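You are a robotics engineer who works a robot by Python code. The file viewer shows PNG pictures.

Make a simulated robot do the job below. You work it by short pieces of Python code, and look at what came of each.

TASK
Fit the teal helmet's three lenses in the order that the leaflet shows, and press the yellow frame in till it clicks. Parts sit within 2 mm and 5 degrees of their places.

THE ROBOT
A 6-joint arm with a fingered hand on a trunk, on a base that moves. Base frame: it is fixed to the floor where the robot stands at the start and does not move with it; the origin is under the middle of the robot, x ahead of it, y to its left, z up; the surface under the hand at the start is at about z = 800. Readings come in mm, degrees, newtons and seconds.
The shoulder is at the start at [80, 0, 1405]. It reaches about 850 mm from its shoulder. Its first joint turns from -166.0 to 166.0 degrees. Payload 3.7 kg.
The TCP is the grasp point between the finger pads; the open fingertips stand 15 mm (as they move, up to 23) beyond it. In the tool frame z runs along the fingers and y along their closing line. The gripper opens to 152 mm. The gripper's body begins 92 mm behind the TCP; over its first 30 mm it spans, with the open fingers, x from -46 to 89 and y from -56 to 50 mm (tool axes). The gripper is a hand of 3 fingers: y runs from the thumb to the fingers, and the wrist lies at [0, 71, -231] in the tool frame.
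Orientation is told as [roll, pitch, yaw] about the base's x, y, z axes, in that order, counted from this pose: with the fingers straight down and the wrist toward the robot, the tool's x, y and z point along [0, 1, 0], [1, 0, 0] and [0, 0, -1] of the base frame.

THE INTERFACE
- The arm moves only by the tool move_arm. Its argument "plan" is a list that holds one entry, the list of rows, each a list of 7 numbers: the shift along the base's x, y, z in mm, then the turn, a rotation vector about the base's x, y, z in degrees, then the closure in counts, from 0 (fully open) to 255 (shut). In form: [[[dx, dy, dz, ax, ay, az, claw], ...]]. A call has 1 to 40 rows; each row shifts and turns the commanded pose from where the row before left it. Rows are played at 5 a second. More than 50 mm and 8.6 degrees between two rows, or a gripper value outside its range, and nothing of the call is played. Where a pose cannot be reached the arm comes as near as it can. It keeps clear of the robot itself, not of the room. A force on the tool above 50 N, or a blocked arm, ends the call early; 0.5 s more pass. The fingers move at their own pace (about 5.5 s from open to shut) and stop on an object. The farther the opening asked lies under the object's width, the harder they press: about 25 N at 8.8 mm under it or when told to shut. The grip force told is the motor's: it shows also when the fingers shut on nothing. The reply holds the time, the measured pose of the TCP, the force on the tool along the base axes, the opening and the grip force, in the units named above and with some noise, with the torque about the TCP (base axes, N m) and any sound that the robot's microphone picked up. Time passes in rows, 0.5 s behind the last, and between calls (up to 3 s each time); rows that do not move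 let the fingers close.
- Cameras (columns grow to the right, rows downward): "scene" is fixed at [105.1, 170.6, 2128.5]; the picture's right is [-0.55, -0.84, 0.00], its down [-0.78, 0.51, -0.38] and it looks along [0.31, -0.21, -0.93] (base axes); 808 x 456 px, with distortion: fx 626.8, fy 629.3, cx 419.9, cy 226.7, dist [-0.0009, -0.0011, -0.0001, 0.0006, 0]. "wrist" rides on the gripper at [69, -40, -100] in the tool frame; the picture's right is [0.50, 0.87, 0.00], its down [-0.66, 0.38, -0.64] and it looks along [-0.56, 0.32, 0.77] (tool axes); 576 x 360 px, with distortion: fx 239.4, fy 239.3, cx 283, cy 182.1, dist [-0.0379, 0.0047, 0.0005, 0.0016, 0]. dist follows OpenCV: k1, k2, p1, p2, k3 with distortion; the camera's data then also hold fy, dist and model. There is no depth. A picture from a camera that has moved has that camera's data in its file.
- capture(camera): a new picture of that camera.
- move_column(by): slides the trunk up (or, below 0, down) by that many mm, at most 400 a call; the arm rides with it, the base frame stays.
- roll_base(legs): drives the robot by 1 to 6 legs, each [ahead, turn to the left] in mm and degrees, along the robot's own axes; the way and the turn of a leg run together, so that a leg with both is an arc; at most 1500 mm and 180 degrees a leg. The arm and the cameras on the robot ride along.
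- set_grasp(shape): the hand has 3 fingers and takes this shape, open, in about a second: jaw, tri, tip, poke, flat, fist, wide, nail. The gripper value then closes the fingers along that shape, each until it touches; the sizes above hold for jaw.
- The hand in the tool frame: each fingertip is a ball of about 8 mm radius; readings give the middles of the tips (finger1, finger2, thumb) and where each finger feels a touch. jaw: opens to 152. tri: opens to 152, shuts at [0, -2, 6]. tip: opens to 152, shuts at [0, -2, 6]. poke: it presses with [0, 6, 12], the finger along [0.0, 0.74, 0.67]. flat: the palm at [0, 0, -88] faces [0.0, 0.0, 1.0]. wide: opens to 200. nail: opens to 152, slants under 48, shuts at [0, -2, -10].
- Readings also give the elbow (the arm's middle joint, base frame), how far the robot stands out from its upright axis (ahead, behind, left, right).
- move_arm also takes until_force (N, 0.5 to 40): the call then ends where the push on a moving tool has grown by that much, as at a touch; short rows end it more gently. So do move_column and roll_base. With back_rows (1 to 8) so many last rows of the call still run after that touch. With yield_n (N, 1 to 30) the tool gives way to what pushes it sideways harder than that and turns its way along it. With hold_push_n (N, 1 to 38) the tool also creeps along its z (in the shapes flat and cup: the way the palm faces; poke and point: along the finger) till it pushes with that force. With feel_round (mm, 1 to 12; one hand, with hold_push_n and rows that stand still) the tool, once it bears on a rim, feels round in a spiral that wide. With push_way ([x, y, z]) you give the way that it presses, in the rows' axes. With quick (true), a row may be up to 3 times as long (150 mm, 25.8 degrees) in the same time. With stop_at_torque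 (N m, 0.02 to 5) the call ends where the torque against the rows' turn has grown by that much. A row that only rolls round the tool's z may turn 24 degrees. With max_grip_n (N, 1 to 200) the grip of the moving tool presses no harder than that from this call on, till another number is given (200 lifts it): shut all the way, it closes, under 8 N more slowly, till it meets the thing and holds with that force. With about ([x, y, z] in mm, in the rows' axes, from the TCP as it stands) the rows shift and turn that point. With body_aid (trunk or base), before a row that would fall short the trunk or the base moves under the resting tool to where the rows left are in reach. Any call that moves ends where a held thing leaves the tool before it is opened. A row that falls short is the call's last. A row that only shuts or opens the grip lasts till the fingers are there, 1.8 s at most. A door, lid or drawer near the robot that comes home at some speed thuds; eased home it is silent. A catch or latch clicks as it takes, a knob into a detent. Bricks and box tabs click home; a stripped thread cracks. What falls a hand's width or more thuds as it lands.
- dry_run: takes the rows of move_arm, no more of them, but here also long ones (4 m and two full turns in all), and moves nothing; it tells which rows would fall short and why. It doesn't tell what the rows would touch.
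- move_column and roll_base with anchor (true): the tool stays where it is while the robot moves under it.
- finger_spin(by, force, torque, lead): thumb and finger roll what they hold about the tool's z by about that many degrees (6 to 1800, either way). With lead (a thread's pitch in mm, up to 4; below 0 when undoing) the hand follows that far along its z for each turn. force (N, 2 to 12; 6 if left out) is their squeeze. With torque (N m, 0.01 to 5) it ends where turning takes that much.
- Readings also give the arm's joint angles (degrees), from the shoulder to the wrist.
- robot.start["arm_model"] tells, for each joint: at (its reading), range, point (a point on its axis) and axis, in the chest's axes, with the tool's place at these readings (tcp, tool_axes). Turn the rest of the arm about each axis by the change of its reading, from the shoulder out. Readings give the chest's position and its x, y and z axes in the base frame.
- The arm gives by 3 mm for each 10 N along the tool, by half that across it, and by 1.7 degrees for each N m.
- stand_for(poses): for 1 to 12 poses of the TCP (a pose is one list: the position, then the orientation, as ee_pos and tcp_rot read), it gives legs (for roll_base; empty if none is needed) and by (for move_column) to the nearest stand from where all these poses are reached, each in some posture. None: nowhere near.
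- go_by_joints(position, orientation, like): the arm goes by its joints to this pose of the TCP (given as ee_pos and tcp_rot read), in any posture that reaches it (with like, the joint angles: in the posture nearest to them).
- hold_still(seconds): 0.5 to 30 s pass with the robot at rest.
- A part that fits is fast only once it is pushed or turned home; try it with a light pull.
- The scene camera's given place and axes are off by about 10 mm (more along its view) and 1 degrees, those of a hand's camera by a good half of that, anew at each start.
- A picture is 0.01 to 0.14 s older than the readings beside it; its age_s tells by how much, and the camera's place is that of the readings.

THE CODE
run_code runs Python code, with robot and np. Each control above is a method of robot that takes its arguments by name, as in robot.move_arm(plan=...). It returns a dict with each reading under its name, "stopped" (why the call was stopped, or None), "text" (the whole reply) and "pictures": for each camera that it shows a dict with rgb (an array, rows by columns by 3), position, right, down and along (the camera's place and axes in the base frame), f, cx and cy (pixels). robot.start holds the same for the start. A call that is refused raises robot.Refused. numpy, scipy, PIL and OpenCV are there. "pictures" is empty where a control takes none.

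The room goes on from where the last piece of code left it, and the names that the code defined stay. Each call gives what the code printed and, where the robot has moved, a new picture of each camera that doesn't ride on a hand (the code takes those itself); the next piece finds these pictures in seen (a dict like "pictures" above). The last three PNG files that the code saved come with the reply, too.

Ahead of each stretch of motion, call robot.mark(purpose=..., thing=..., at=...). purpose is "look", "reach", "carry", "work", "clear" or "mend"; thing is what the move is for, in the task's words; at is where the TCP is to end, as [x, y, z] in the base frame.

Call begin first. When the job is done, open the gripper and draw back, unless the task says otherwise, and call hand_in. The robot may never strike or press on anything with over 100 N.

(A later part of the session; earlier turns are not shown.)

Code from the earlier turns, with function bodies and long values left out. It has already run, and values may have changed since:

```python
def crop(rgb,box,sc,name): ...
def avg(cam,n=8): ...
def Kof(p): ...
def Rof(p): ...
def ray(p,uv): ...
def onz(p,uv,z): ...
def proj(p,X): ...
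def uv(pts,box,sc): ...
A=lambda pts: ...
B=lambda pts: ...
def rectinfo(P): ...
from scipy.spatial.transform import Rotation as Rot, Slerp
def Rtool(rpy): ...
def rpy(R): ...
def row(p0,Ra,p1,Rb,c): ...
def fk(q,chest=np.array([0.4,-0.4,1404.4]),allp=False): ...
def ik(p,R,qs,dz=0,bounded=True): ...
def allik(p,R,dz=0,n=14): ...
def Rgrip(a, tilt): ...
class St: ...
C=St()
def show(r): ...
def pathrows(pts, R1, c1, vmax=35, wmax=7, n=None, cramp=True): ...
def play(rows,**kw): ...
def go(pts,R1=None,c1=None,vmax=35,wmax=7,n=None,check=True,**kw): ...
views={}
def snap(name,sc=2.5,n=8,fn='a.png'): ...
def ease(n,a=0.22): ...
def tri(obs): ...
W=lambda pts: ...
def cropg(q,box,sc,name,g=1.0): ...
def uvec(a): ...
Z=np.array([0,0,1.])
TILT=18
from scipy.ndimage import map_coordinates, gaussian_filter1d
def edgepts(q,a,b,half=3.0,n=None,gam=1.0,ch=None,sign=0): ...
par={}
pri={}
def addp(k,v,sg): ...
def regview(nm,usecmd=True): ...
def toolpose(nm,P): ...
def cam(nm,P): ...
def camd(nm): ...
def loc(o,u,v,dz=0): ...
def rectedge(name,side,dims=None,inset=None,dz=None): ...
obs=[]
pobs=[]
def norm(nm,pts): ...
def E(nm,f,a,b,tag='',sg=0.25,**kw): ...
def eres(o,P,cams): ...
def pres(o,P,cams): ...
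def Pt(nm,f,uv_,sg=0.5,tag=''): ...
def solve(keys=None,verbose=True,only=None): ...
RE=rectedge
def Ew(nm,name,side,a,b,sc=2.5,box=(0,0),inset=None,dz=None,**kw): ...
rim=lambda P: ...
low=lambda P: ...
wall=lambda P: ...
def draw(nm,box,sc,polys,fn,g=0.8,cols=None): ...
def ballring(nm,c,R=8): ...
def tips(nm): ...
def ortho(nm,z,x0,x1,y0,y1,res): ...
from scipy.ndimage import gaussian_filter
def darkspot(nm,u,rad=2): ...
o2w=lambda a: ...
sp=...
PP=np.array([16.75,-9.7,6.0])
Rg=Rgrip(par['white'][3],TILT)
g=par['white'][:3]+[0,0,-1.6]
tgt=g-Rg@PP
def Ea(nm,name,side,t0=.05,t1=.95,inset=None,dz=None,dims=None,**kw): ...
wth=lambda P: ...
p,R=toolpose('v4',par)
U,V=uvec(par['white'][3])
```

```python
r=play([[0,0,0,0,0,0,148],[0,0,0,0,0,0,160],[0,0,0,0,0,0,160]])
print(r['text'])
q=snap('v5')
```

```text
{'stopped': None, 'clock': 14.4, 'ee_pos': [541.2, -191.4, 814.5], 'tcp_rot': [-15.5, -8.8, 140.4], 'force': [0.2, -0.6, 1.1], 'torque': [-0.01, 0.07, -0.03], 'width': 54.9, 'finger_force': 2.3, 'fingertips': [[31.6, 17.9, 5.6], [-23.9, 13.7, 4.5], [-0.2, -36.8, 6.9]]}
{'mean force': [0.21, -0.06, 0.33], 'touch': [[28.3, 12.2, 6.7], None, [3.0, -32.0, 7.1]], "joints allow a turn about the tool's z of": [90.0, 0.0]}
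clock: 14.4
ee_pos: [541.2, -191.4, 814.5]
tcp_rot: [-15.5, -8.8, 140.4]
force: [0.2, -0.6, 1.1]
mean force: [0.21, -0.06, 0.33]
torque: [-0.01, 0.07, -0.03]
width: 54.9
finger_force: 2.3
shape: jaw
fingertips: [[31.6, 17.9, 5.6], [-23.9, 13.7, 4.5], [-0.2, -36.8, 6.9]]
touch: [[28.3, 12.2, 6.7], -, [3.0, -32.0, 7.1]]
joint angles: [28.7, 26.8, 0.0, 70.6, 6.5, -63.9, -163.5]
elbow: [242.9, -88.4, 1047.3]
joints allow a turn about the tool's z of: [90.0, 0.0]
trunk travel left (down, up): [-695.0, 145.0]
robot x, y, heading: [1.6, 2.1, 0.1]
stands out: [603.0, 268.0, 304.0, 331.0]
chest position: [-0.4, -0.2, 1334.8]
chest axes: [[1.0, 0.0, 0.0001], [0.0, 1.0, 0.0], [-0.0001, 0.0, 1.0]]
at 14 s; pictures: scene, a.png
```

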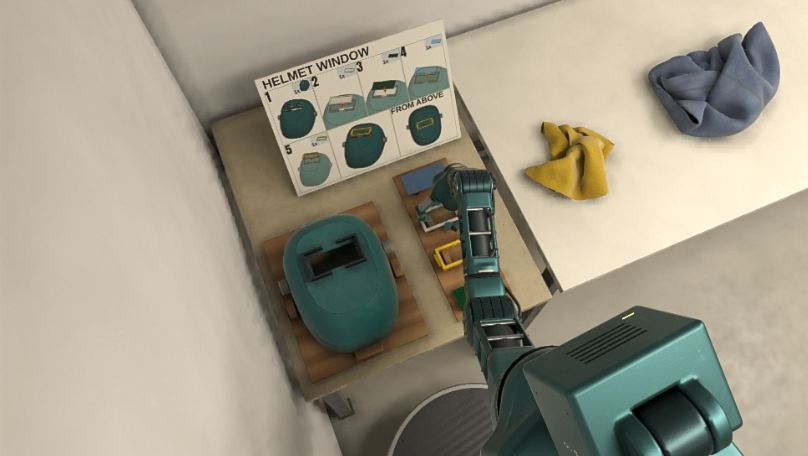

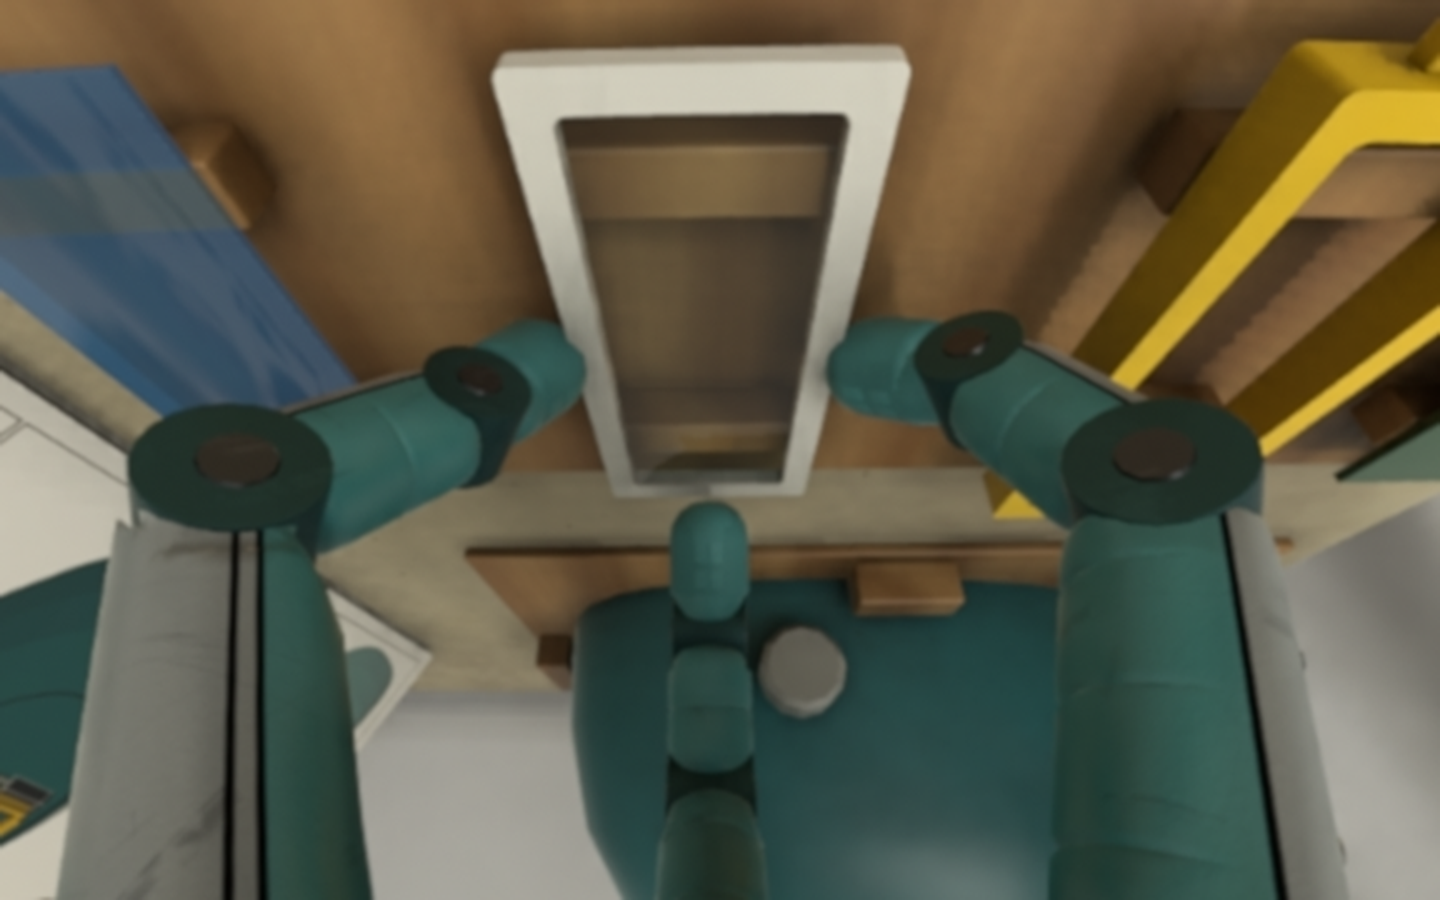

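```python
rr=robot.capture(camera='wrist');print({k:v for k,v in rr.items() if k!='pictures'})
q=snap('v5b')
```

```text
{'stopped': None, 'text': 'taken', 'taken': ''}
at 14 s; pictures: a.png
```

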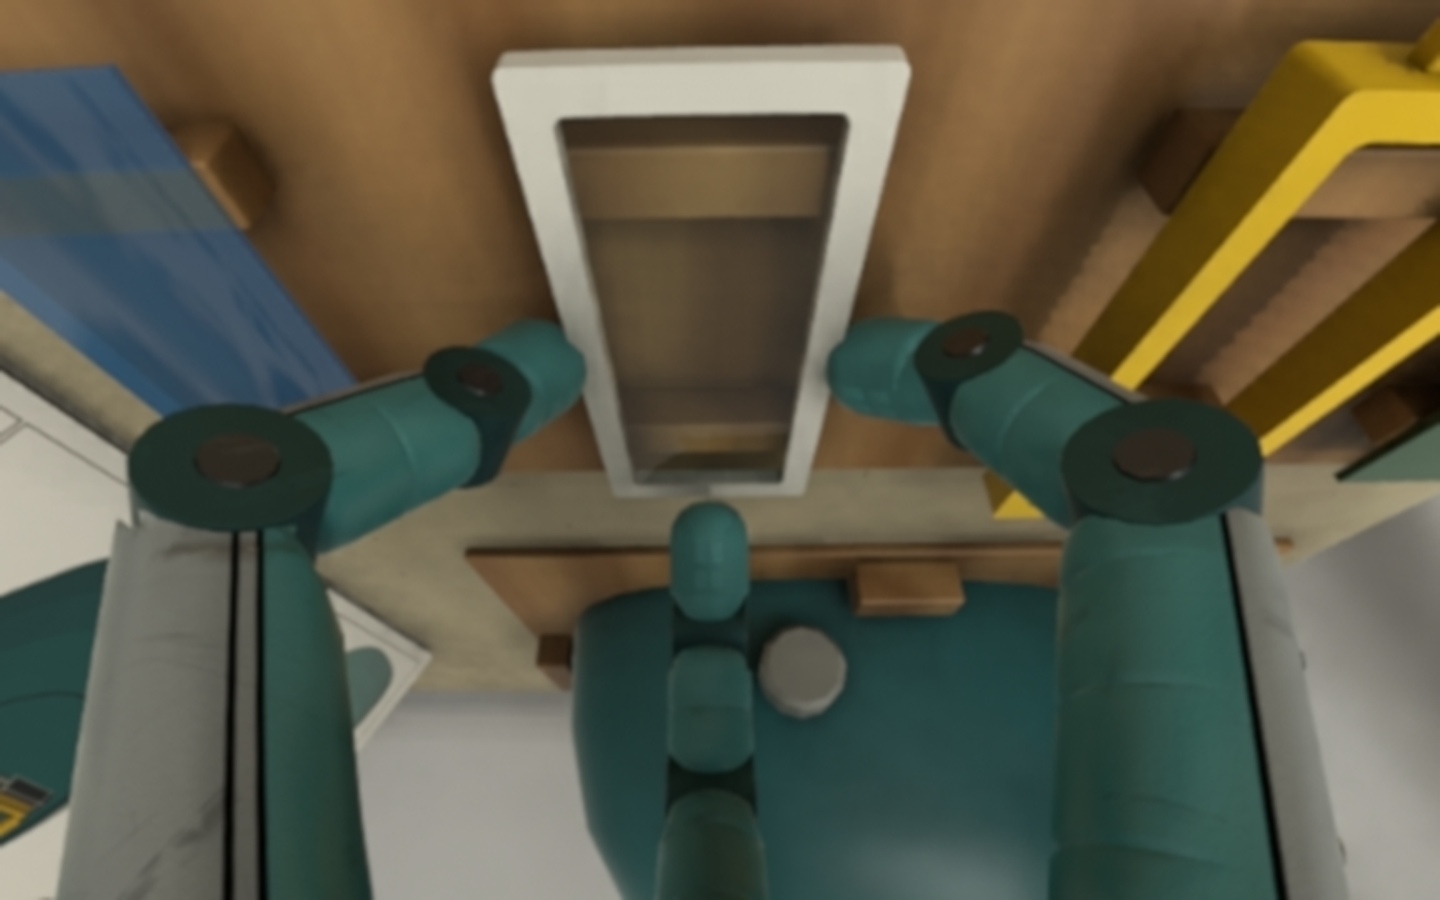

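```python
r=play([[0,0,0,0,0,0,166]],max_grip_n=7)
q=snap('v6')
```

```text
{'stopped': None, 'clock': 15.1, 'ee_pos': [541.3, -191.5, 814.8], 'tcp_rot': [-15.5, -8.8, 140.4], 'force': [0.1, -0.5, 1.4], 'torque': [-0.02, -0.02, 0.03], 'width': 53.8, 'finger_force': 4.7, 'fingertips': [[31.6, 17.9, 5.6], [-23.0, 12.8, 3.4], [-0.1, -36.1, 5.3]]}
{'mean force': [-0.13, -0.15, 2.1], 'touch': [[29.4, 13.2, 8.1], None, [3.4, -32.0, 8.8]], "joints allow a turn about the tool's z of": [90.0, 0.0]}
at 15 s; pictures: scene, a.png
```

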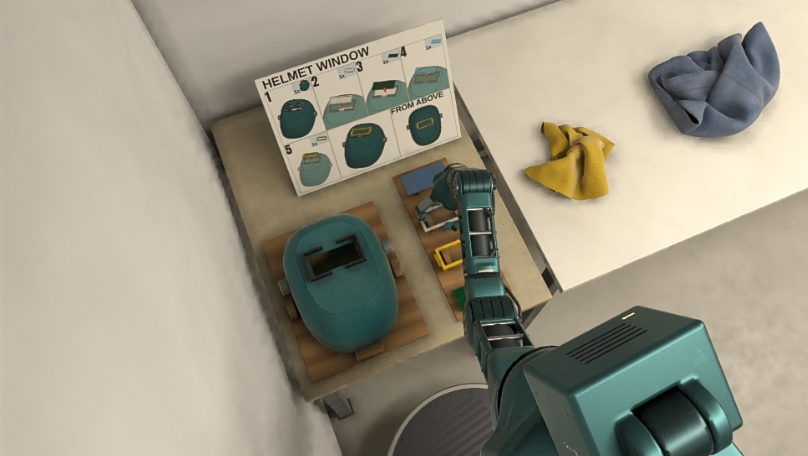

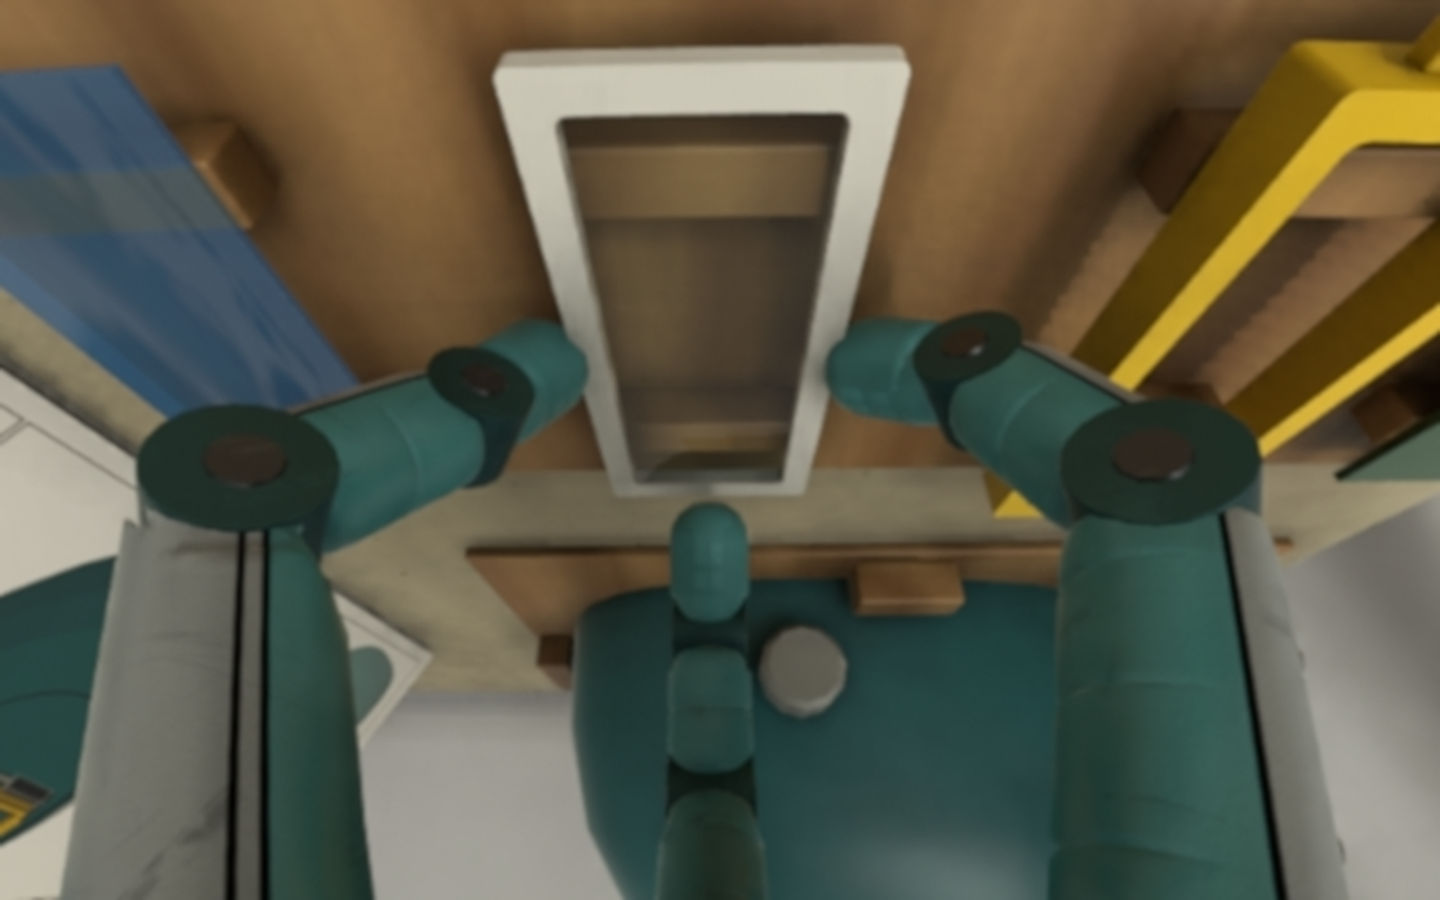

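```python
Rp=Rgrip(-10.3,TILT)
robot.mark(purpose='carry',thing='white-rimmed clear lens',at=[float(x) for x in np.array([540,65,932])-Rp@PP])
r=play([[0,0,2,0,0,0,166],[0,0,4,0,0,0,166],[0,0,4,0,0,0,166]])
q=snap('v7')
```

```text
{'stopped': None, 'clock': 16.2, 'ee_pos': [540.9, -191.8, 822.9], 'tcp_rot': [-15.5, -8.8, 140.4], 'force': [0.1, 0.3, 0.7], 'torque': [0.03, 0.03, 0.02], 'width': 54.5, 'finger_force': 3.9, 'fingertips': [[31.6, 17.9, 5.6], [-25.6, 14.7, 5.0], [-0.1, -36.1, 5.3]]}
{'touch': [[29.5, 13.4, 9.1], None, [4.2, -31.1, 7.4]], "joints allow a turn about the tool's z of": [90.0, 0.0]}
at 16 s; pictures: scene, a.png
```

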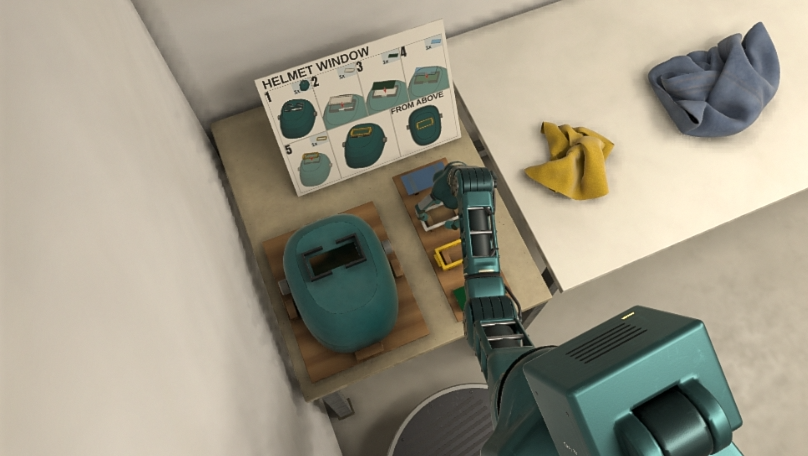

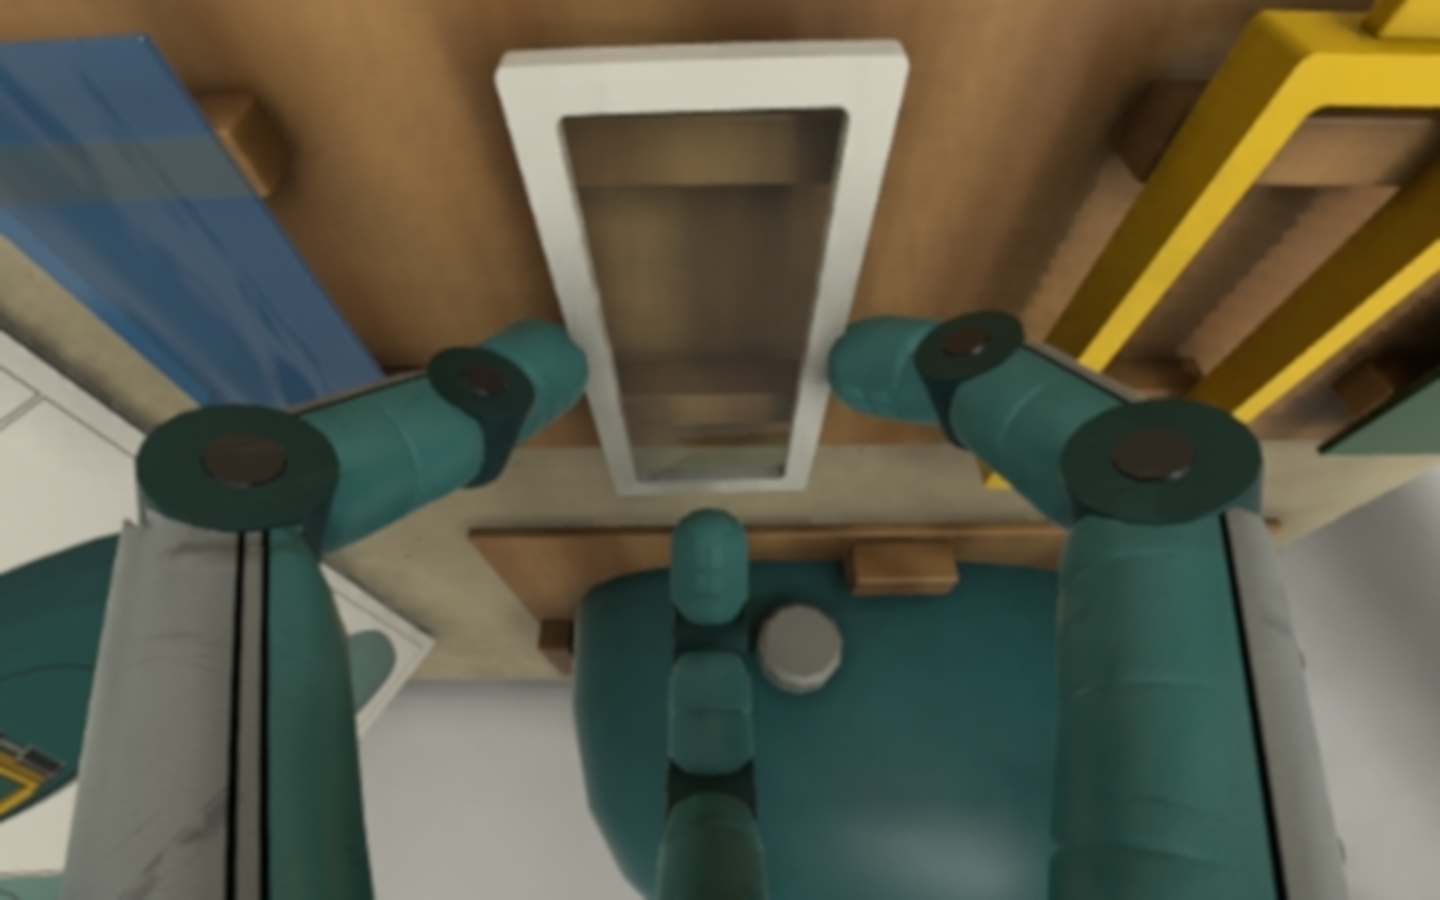

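```python
RL0=Rgrip(0,TILT).T   # part axes (u,v,z) in the tool frame, nominal
def heldpose(nm,P):
    p,R=toolpose(nm,P);h=P['h'+nm];return p+R@(PP+RL0@h[:3]),R@RL0@Rot.from_rotvec(h[3:],degrees=True).as_matrix()
def hedge(nm,dims,side,inset=0,dz=0):
    def f(P):
        c,R=heldpose(nm,P);Wd,Ln=P[dims][:2];a,b=Wd/2-inset,Ln/2-inset
        e={'+u':((a,-b),(a,b)),'-u':((-a,-b),(-a,b)),'+v':((-a,b),(a,b)),'-v':((-a,-b),(a,-b))}[side]
        return c+R@[*e[0],dz],c+R@[*e[1],dz]
    return f
def fitheld(nm,dims,spec,init=None,halves=(3,1.5)):
    if 'd'+nm not in par: regview(nm)
    addp('h'+nm,np.zeros(6) if init is None else init,[5,5,5,5,5,5])
    for half in halves:
        obs[:]=[o for o in obs if not(o['v']==nm and o['tag'].startswith('held'))]
        for side,t0,t1,ins,dz in spec:
            f=hedge(nm,dims,side,ins,dz);a,b=f(par);x=proj(camd(nm),[a+(b-a)*t0,a+(b-a)*t1]);E(nm,f,x[0],x[1],'held'+side,half=half)
        solve(['h'+nm],only=[nm],verbose=half==halves[-1])
spW=[('+u',.03,.36,0,0),('-u',.03,.36,0,0),('+u',.66,.97,0,0),('-u',.66,.97,0,0),('+v',.05,.3,0,0),('+v',.7,.95,0,0),('-v',.05,.95,0,-4.1),('-v',.1,.9,6.4,0)]
fitheld('v6','white_d',spW,[0,1,1,0,0,0]);fitheld('v7','white_d',spW,par['hv6'])
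```

```text
v6 read-cmd [ 0.2 -0.   0.5] cam-cmd [-1.2  0.5  1.1]
hv6 [0.24 1.   0.18 0.17 0.06 0.15] +- [0.06 0.08 0.1  0.09 0.27 0.07]
v7 read-cmd [-0.2 -0.3 -1.4] cam-cmd [-1.5  1.  -0.7]
hv7 [-0.11  1.01 -0.76  0.16 -1.17  0.42] +- [0.06 0.08 0.1  0.09 0.27 0.07]
at 16 s; pictures: none, as the robot has not moved
```

```python
U,V=uvec(-10.3)
pk=par['pocket'][:3]
r=go([C.p+[0,0,150],pk-150*V+30*Z-Rp@PP],Rp,vmax=25)
q=snap('v8'); fitheld('v8','white_d',spW,par['hv7'])
```

```text
{'stopped': None, 'clock': 19.1, 'ee_pos': [516.0, -65.5, 977.7], 'tcp_rot': [-15.9, -8.9, 140.7], 'force': [0.7, 0.2, 0.0], 'torque': [0.0, 0.0, 0.01], 'width': 54.7, 'finger_force': 4.7, 'fingertips': [[31.6, 17.9, 5.6], [-25.6, 14.7, 5.0], [-0.1, -36.1, 5.3]]}
{'touch': [[29.1, 13.1, 8.3], None, [3.9, -30.8, 8.2]], "joints allow a turn about the tool's z of": [30.0, -20.0]}
v8 read-cmd [-0.1  0.8 -0.3] cam-cmd [-0.1  1.  -1.2]
hv8 [-0.04  0.98 -0.6   0.31 -0.93  0.4 ] +- [0.06 0.08 0.1  0.09 0.28 0.07]
at 19 s; pictures: scene, a.png
```

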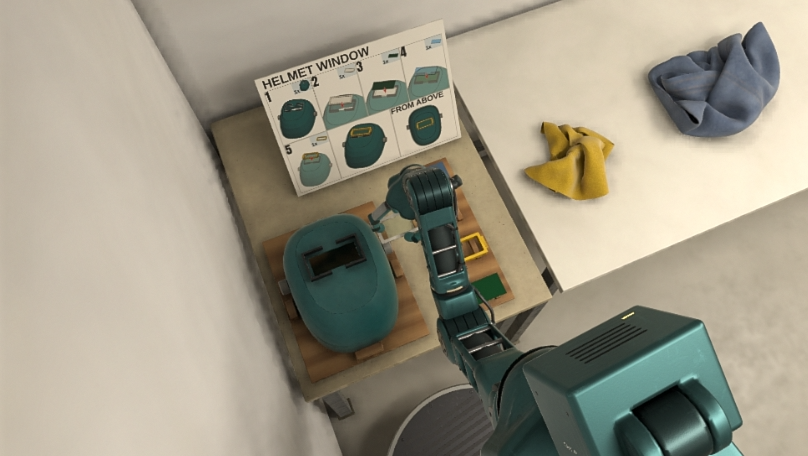

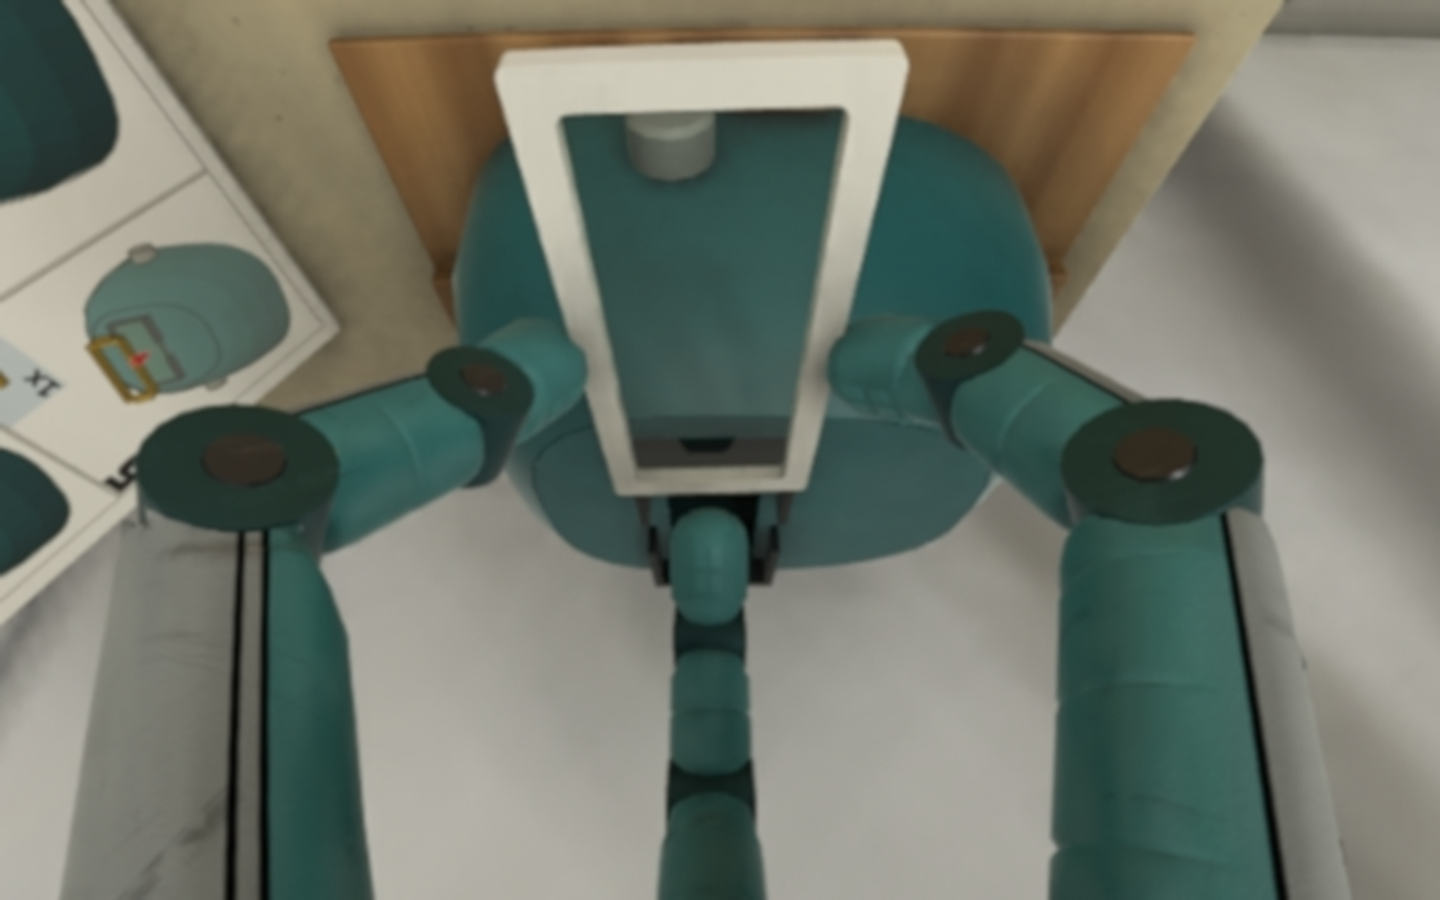

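```python
r=go([pk-55*V+19*Z-Rp@PP],Rp,vmax=22)
q=snap('v9'); fitheld('v9','white_d',spW,par['hv8'])
def pocketpolys():
    out=[]
    for ins,dz in((None,None),(wall,None),(None,low)):
        out+= [RE('pocket',sd,inset=ins,dz=dz)(par) for sd in('+u','-u','+v','-v')]
    return out
cropg(q,(220,100,350,230),9,'b.png',0.55)
draw('v9',(220,100,350,230),9,pocketpolys(),'c.png',0.55);
```

```text
{'stopped': 'stopped in row 6: the held thing left the tool; the commanded pose is now the measured one', 'clock': 21.0, 'ee_pos': [534.3, 27.9, 966.3], 'tcp_rot': [-15.9, -8.9, 140.7], 'force': [0.2, -0.5, 0.1], 'torque': [0.02, 0.0, 0.01], 'width': 50.8, 'finger_force': 0.0, 'fingertips': [[29.4, 17.6, 6.6], [-29.4, 17.3, 6.0], [0.1, -34.1, 6.1]]}
{"joints allow a turn about the tool's z of": [30.0, -40.0], 'stopped in row 6': 'the held thing left the tool; the commanded pose is now the measured one'}
v9 read-cmd [0. 0. 0.] cam-cmd [-1.4  0.8  0.9]
hv9 [-0.57  3.43 -4.33  0.68 -0.38  0.72] +- [0.08 0.11 0.14 0.14 0.45 0.1 ]
  res v9 held-u [ 0.41 -2.1   0.58 -0.55  0.13 -1.38  0.5   0.03  0.2   0.69 -0.67 -1.85]
  res v9 held+u [-0.04 -0.08 -0.12 -0.4  -0.64 -0.63]
  res v9 held-u [ 1.22 -0.2   1.02  0.95  0.76  0.29]
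  res v9 held+v [ 0.59 -1.   -0.86]
  res v9 held+v [-0.33 -0.22  0.49]
  res v9 held-v [ 0.26  1.71 -1.2   0.65  0.88  1.87 -1.16 -1.14 -0.97  2.1   0.28 -0.46]
  res v9 held-v [ 0.49 -1.03 -0.64 -0.    0.56  0.27 -0.91 -0.12  0.    0.06  0.17  0.09]
at 21 s; pictures: scene, a.png, b.png, c.png
```

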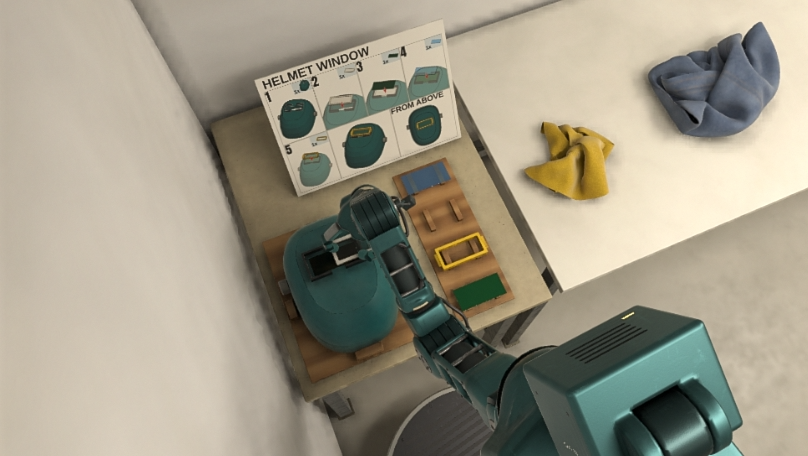

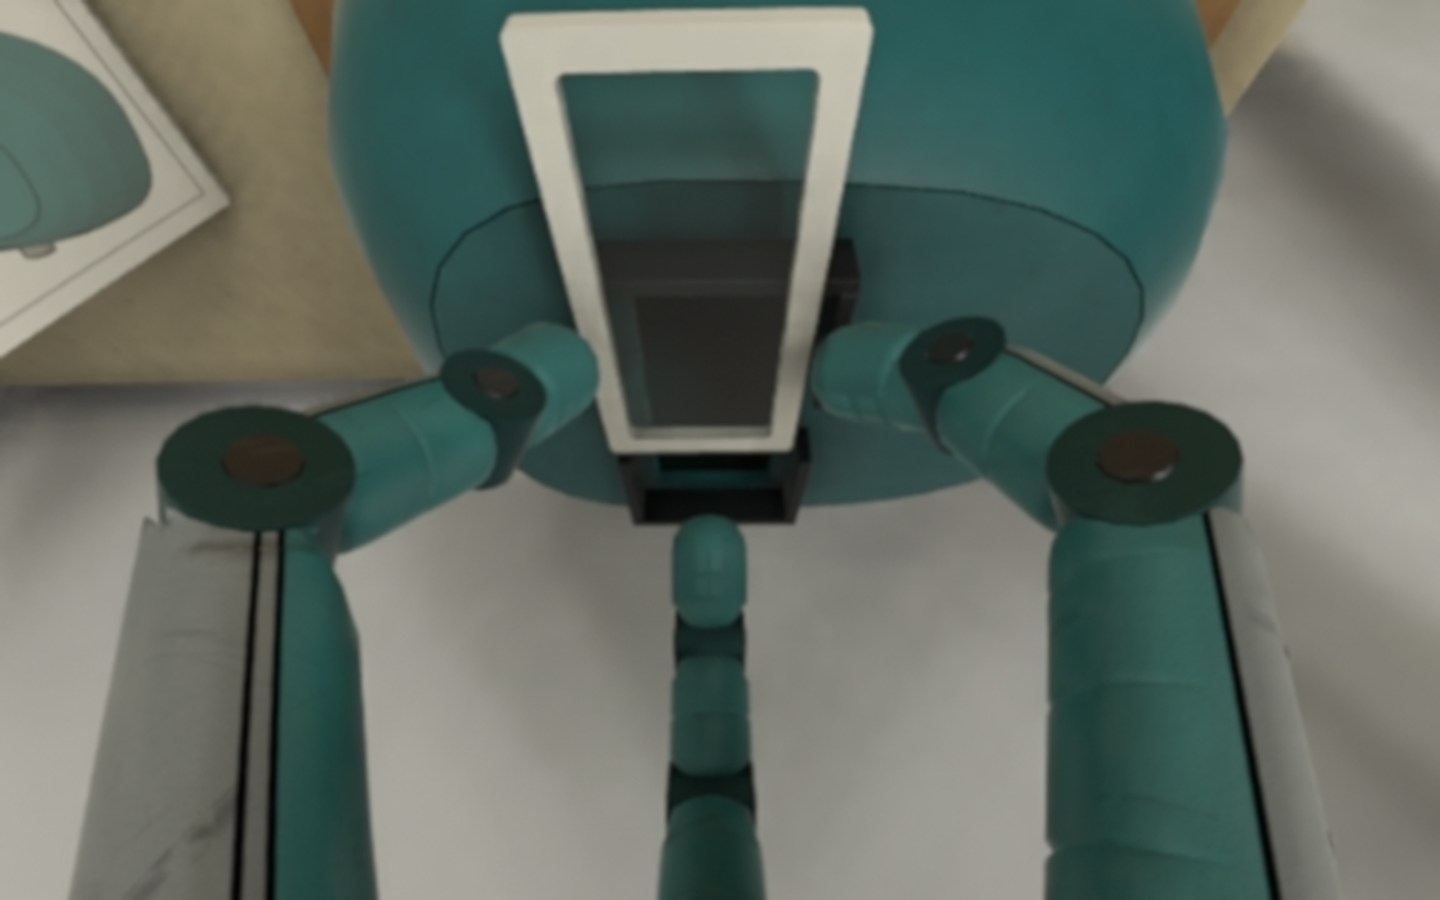

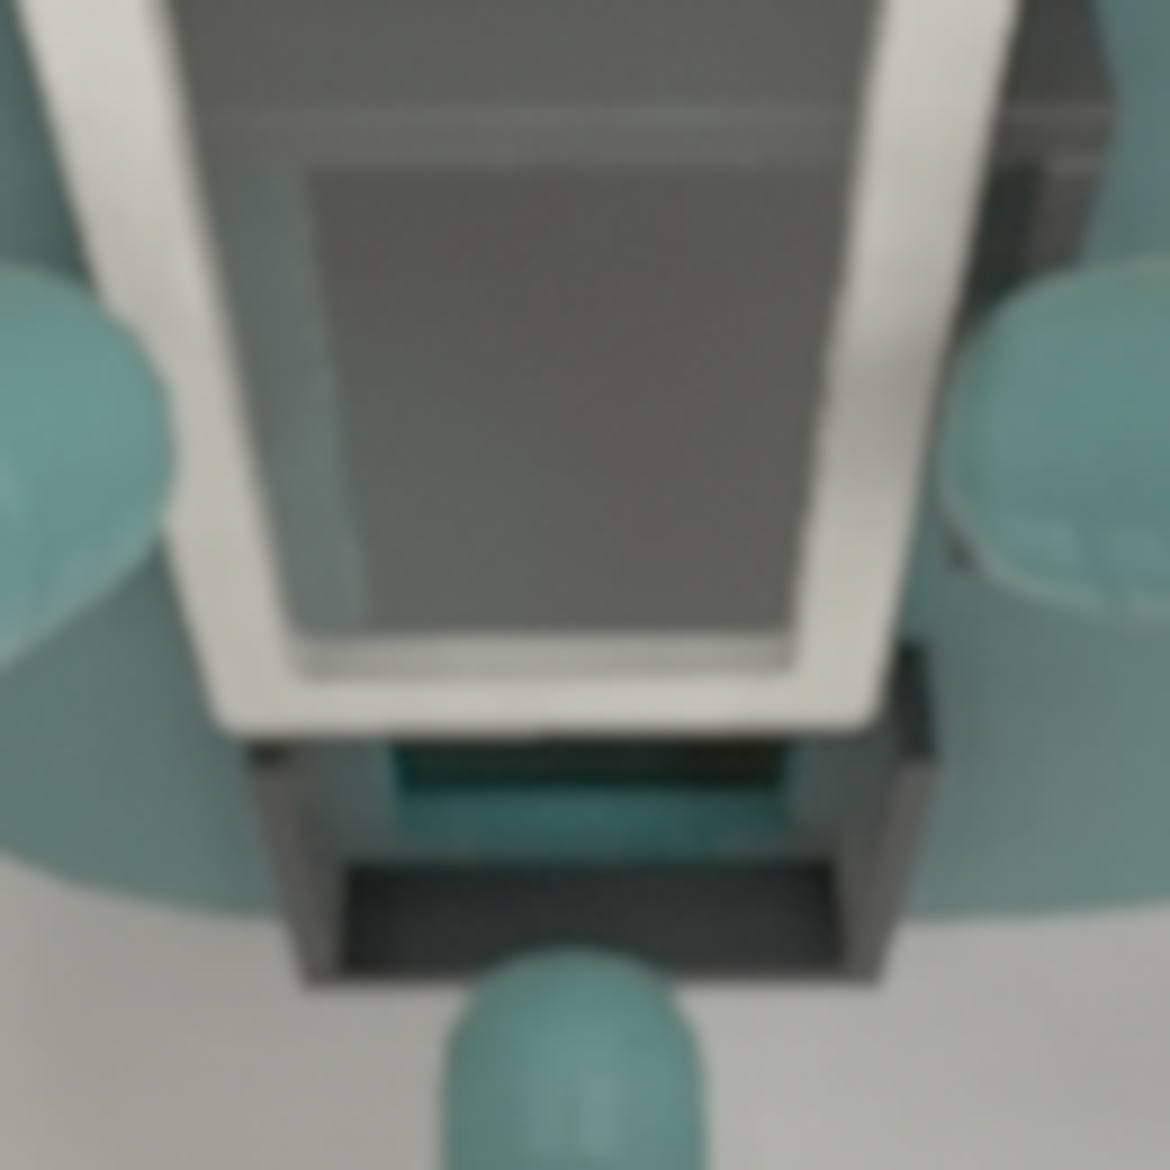

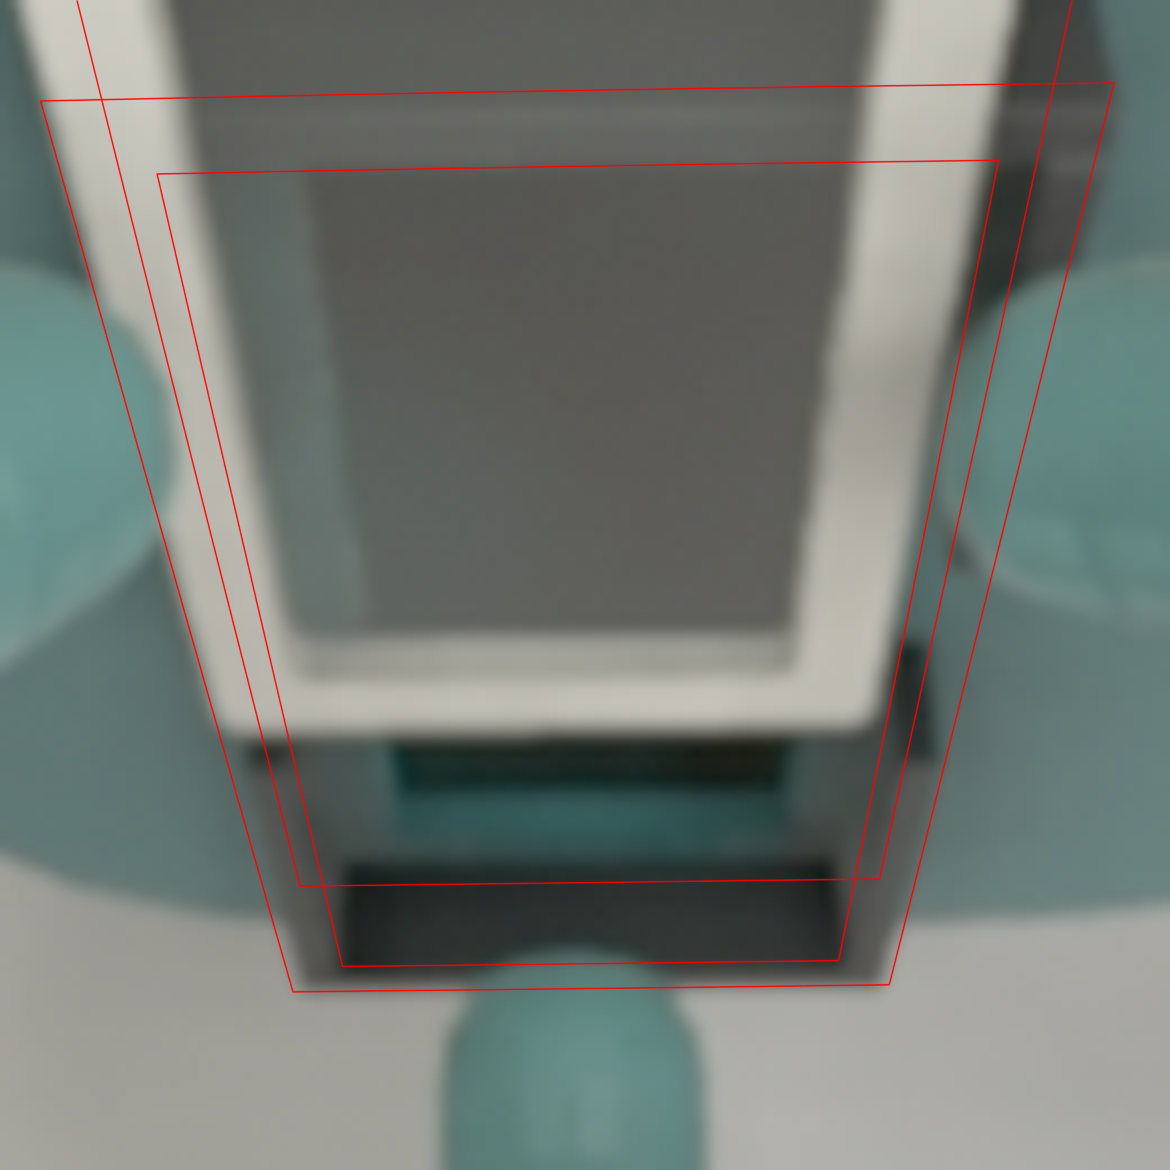

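```python
obs[:]=[o for o in obs if not(o['v']=='v9' and o['tag'].startswith('held'))]; par.pop('hv9')
regview('v9',usecmd=False); pri['dv9']=(np.zeros(6),np.array([.6,.6,.6,.08,.08,.08]))
k9=dict(sc=9,box=(220,100))
obs[:]=[o for o in obs if not(o['v'] in('v1','v2') and o['tag'] in('pocket+u','pocket-u'))]
par['pocket_d'][2]=4
Ew('v9','pocket','+v',[320,992],[460,991],half=2,**k9);Ew('v9','pocket','+v',[700,990],[865,987],half=2,**k9)
Ew('v9','pocket','+u',[283,935],[297,980],half=2,**k9);Ew('v9','pocket','-u',[897,935],[886,978],half=2,**k9)
rg=np.array([1,-.6,-.6])
Ew('v9','pocket','+u',[247,790],[274,900],half=2,**k9);Ew('v9','pocket','-u',[935,780],[906,900],half=2,**k9);Ew('v9','pocket','-u',[1113,130],[1088,245],half=2,**k9)
Ew('v9','pocket','+v',[400,862],[790,859],half=2,inset=wall,dz=low,**k9)
Ew('v9','pocket','-v',[330,168],[830,164],half=1.5,inset=wall,**k9)
Ew('v9','pocket','-v',[610,241],[790,239],half=2,dz=low);Ew('v9','pocket','-v',[834,239],[850,239],half=2,dz=low)
Ew('v9','pocket','-u',[1040,180],[1022,255],half=2,inset=wall,**k9)
Ew('v9','pocket','-v',[230,106],[840,102],half=1.2,sg=.6,**k9)
Ew('v8','pocket','-v',[640,438],[675,438],half=2,dz=low);Ew('v8','pocket','-v',[740,437],[785,437],half=2,dz=low)
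Ew('v8','pocket','+v',[656,585],[667,585],half=2);Ew('v8','pocket','+v',[753,585],[770,585],half=2)
addp('w2',[*(pk-54*V+3*U+4*Z),-10],[10,10,10,5])
for sd,a,b,kw in (('+u',[503,55],[570,305],{}),('-u',[870,55],[822,300],{}),('+v',[622,452],[785,451],{}),('-v',[520,15],[855,8],dict(dz=wth)),('-v',[570,74],[810,70],dict(inset=rim)),('+u',[600,410],[608,443],{}),('-u',[803,400],[796,440],{})):
    E('v9',RE('w2',sd,dims='white_d',**kw),W(a),W(b),'w2'+sd,half=2)
solve(verbose=False)
def report(keys,vs=()):
    with np.printoptions(precision=2):
        for k in keys: print(k,par[k])
        cams={n:cam(n,par) for n in vs}
        for o in obs:
            if o['v'] in vs: e=eres(o,par,cams);print('  ',o['v'],o['tag'],round(e.mean(),2),round(e.std(),2))
report(['mount','pocket','pocket_d','w2','white_d','white','blue','green','yellow','th','dv9','dv8','hv8'],['v9'])
def topk(X):
    U_,V_=uvec(par['pocket'][3]);return (np.array(X)-par['pocket'][:3])@np.array([U_,V_,Z]).T
print('lens in pocket frame',topk(par['w2'][:3]))
q=camd('v9');zt=par['pocket'][2];zf=zt-par['pocket_d'][3]
print('gap far',topk(onz(q,uv([[920,760],[265,768]],(220,100),9),zt)),topk(onz(q,uv([[912,642]],(220,100),9),zf)),'gap near',topk(onz(q,uv([[962,568]],(220,100),9),zt)))
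print('window',topk(onz(q,uv([[400,795],[783,790],[305,175],[360,620]],(220,100),9),zf)))
print('v2',topk(onz(camd('v2'),uv([[850,497],[785,612]],(285,265),12),zt)),'S0',topk(onz(camd('S0'),B([[387,320],[548,262],[500,620],[665,555]]),zt)))
S1=avg('scene',8);views['S1']=S1;cropg(S1,(290,215,390,295),11,'a.png',.8)
draw('v9',(220,85,350,215),9,pocketpolys(),'c.png',0.55);
```

```text
v9 read-cmd [0. 0. 0.] cam-cmd [-1.4  0.8  0.9]
mount [-1.18  0.84  4.3  -0.06  0.48  0.52]
pocket [538.88  66.09 936.18 -10.92]
pocket_d [ 59.8  116.29   4.01  13.06]
w2 [533.52  13.08 940.68 -10.28]
white_d [ 51.62 108.59]
white [ 538.29 -207.59  803.74  -10.65]
blue [ 636.84 -226.19  800.85  -10.41]
green [ 341.89 -171.38  803.02  -10.53]
yellow [ 439.81 -189.42  812.14  -10.66]
th [ 4.07 11.86  6.39  2.  ]
dv9 [-0.04 -0.57 -0.16  0.05  0.01  0.02]
dv8 [ 0.03  0.14  0.22  0.02  0.01 -0.01]
hv8 [ 0.06  1.13 -0.61  0.31 -0.89  0.45]
   v9 pocket+v 0.14 0.07
   v9 pocket+v 0.06 0.06
   v9 pocket+u -0.02 0.04
   v9 pocket-u 0.09 0.03
   v9 pocket+u 0.02 0.04
   v9 pocket-u 0.06 0.07
   v9 pocket-u 0.29 0.05
   v9 pocket+v -0.05 0.04
   v9 pocket-v -0.58 0.1
   v9 pocket-v 0.15 0.13
   v9 pocket-v 0.19 0.05
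   v9 pocket-u -0.51 0.09
   v9 pocket-v 0.35 0.04
   v9 w2+u -0.04 0.08
   v9 w2-u 0.04 0.11
   v9 w2+v -0.06 0.06
   v9 w2-v -0.07 0.09
   v9 w2-v 0.09 0.09
   v9 w2+u 0.05 0.06
   v9 w2-u -0.05 0.08
lens in pocket frame [  4.8 -53.1   4.5]
gap far [[-27.8  13.7   0. ]
 [ 28.4  14.3   0. ]] [[-28.5  14.8 -13.1]] gap near [[-27.2 -13.7   0. ]]
window [[ 19.   40.9 -13.1]
 [-19.1  40.5 -13.1]
 [ 20.  -41.  -13.1]
 [ 20.5  10.9 -13.1]]
v2 [[-28.7 -13.5   0. ]
 [-27.4  13.9   0. ]] S0 [[ 27.6  14.9  -0. ]
 [ 27.2 -13.6  -0. ]
 [-29.2  15.1  -0. ]
 [-28.9 -14.   -0. ]]
at 21 s; pictures: a.png, c.png
```

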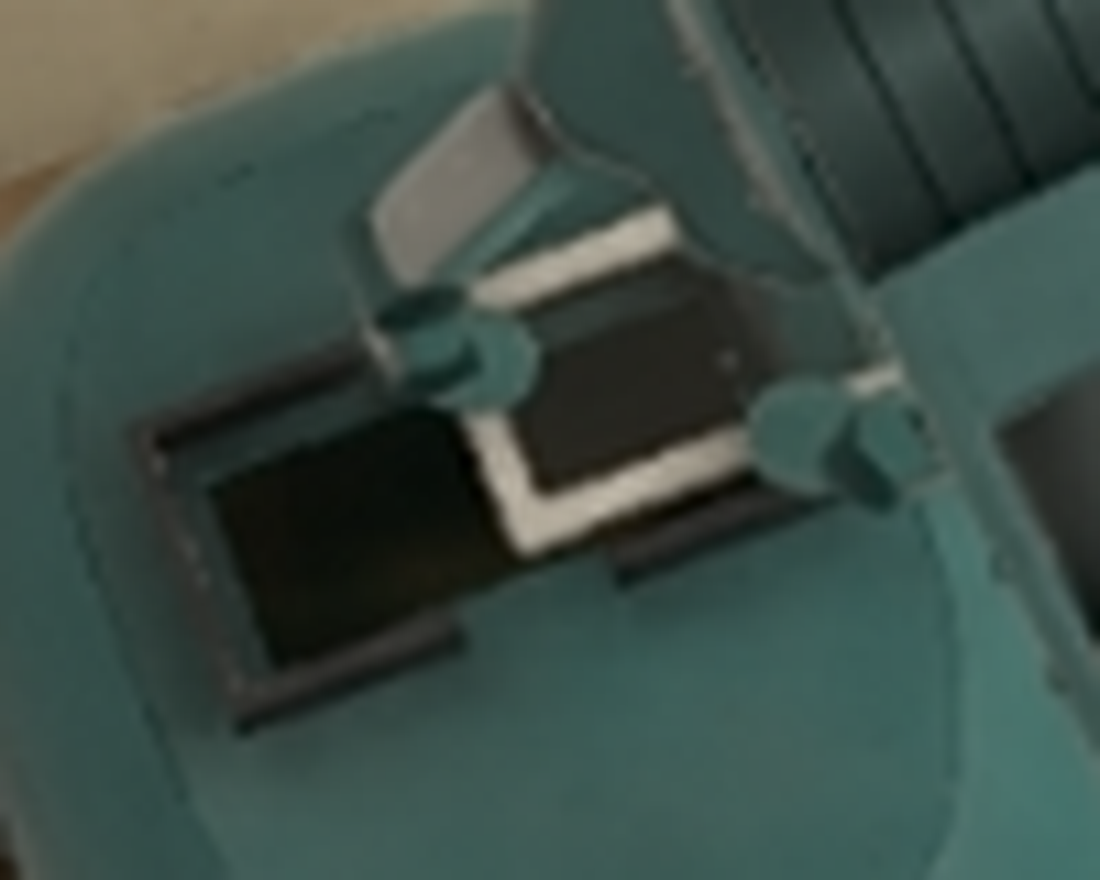

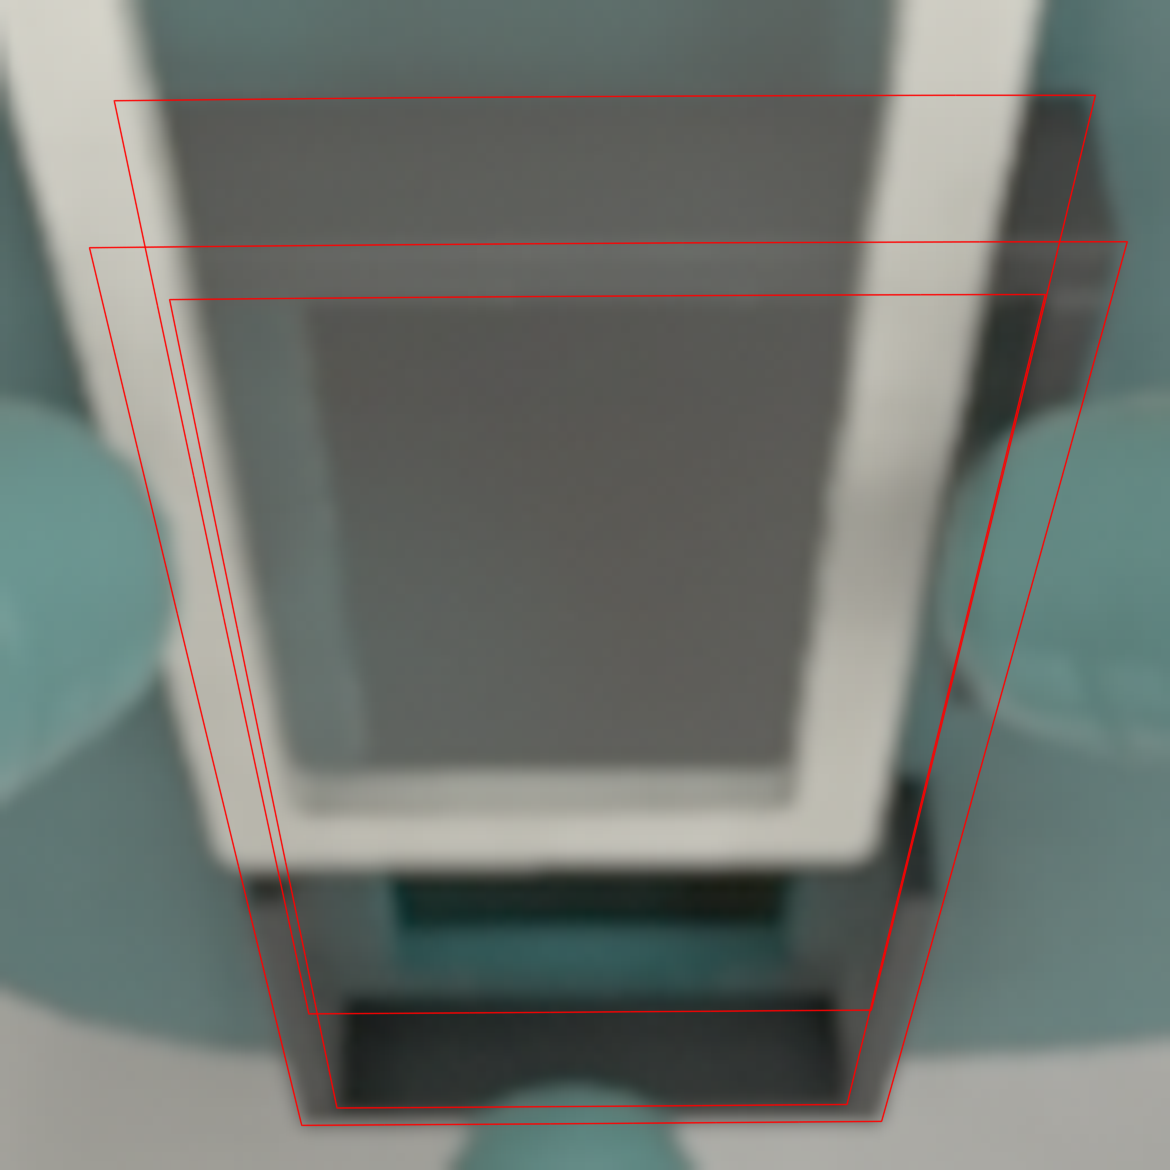

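```python
pk=par['pocket'][:3].copy();U,V=uvec(par['pocket'][3])
Rg=Rgrip(par['w2'][3],TILT);g=loc(par['w2'],0.2,-15.2,-4.0);tgt=g-Rg@PP
print(topk(g))
C.p,C.R=C.p+par['dv9'][:3]*0,C.R
robot.mark(purpose='mend',thing='white-rimmed clear lens',at=[float(x) for x in tgt])
rows=pathrows([[tgt[0],tgt[1],C.p[2]],[tgt[0],tgt[1],C.p[2]-4],tgt],Rg,134,vmax=4,cramp=False)
print(len(rows),robot.dry_run(plan=[rows])['text'][:40])
r=play(rows,until_force=4)
q=snap('v10')
```

```text
[  5.2 -68.3   0.5]
9 every row is in reach
fingertips at the 
{'stopped': None, 'clock': 23.1, 'ee_pos': [531.8, 14.9, 948.6], 'tcp_rot': [-15.9, -9.0, 140.7], 'force': [0.3, 0.3, 0.1], 'torque': [-0.01, 0.01, 0.0], 'width': 71.1, 'finger_force': 0.1, 'fingertips': [[38.9, 22.3, 6.3], [-37.9, 21.9, 6.0], [0.0, -43.5, 6.0]]}
{"joints allow a turn about the tool's z of": [30.0, -30.0]}
at 23 s; pictures: scene, a.png
```

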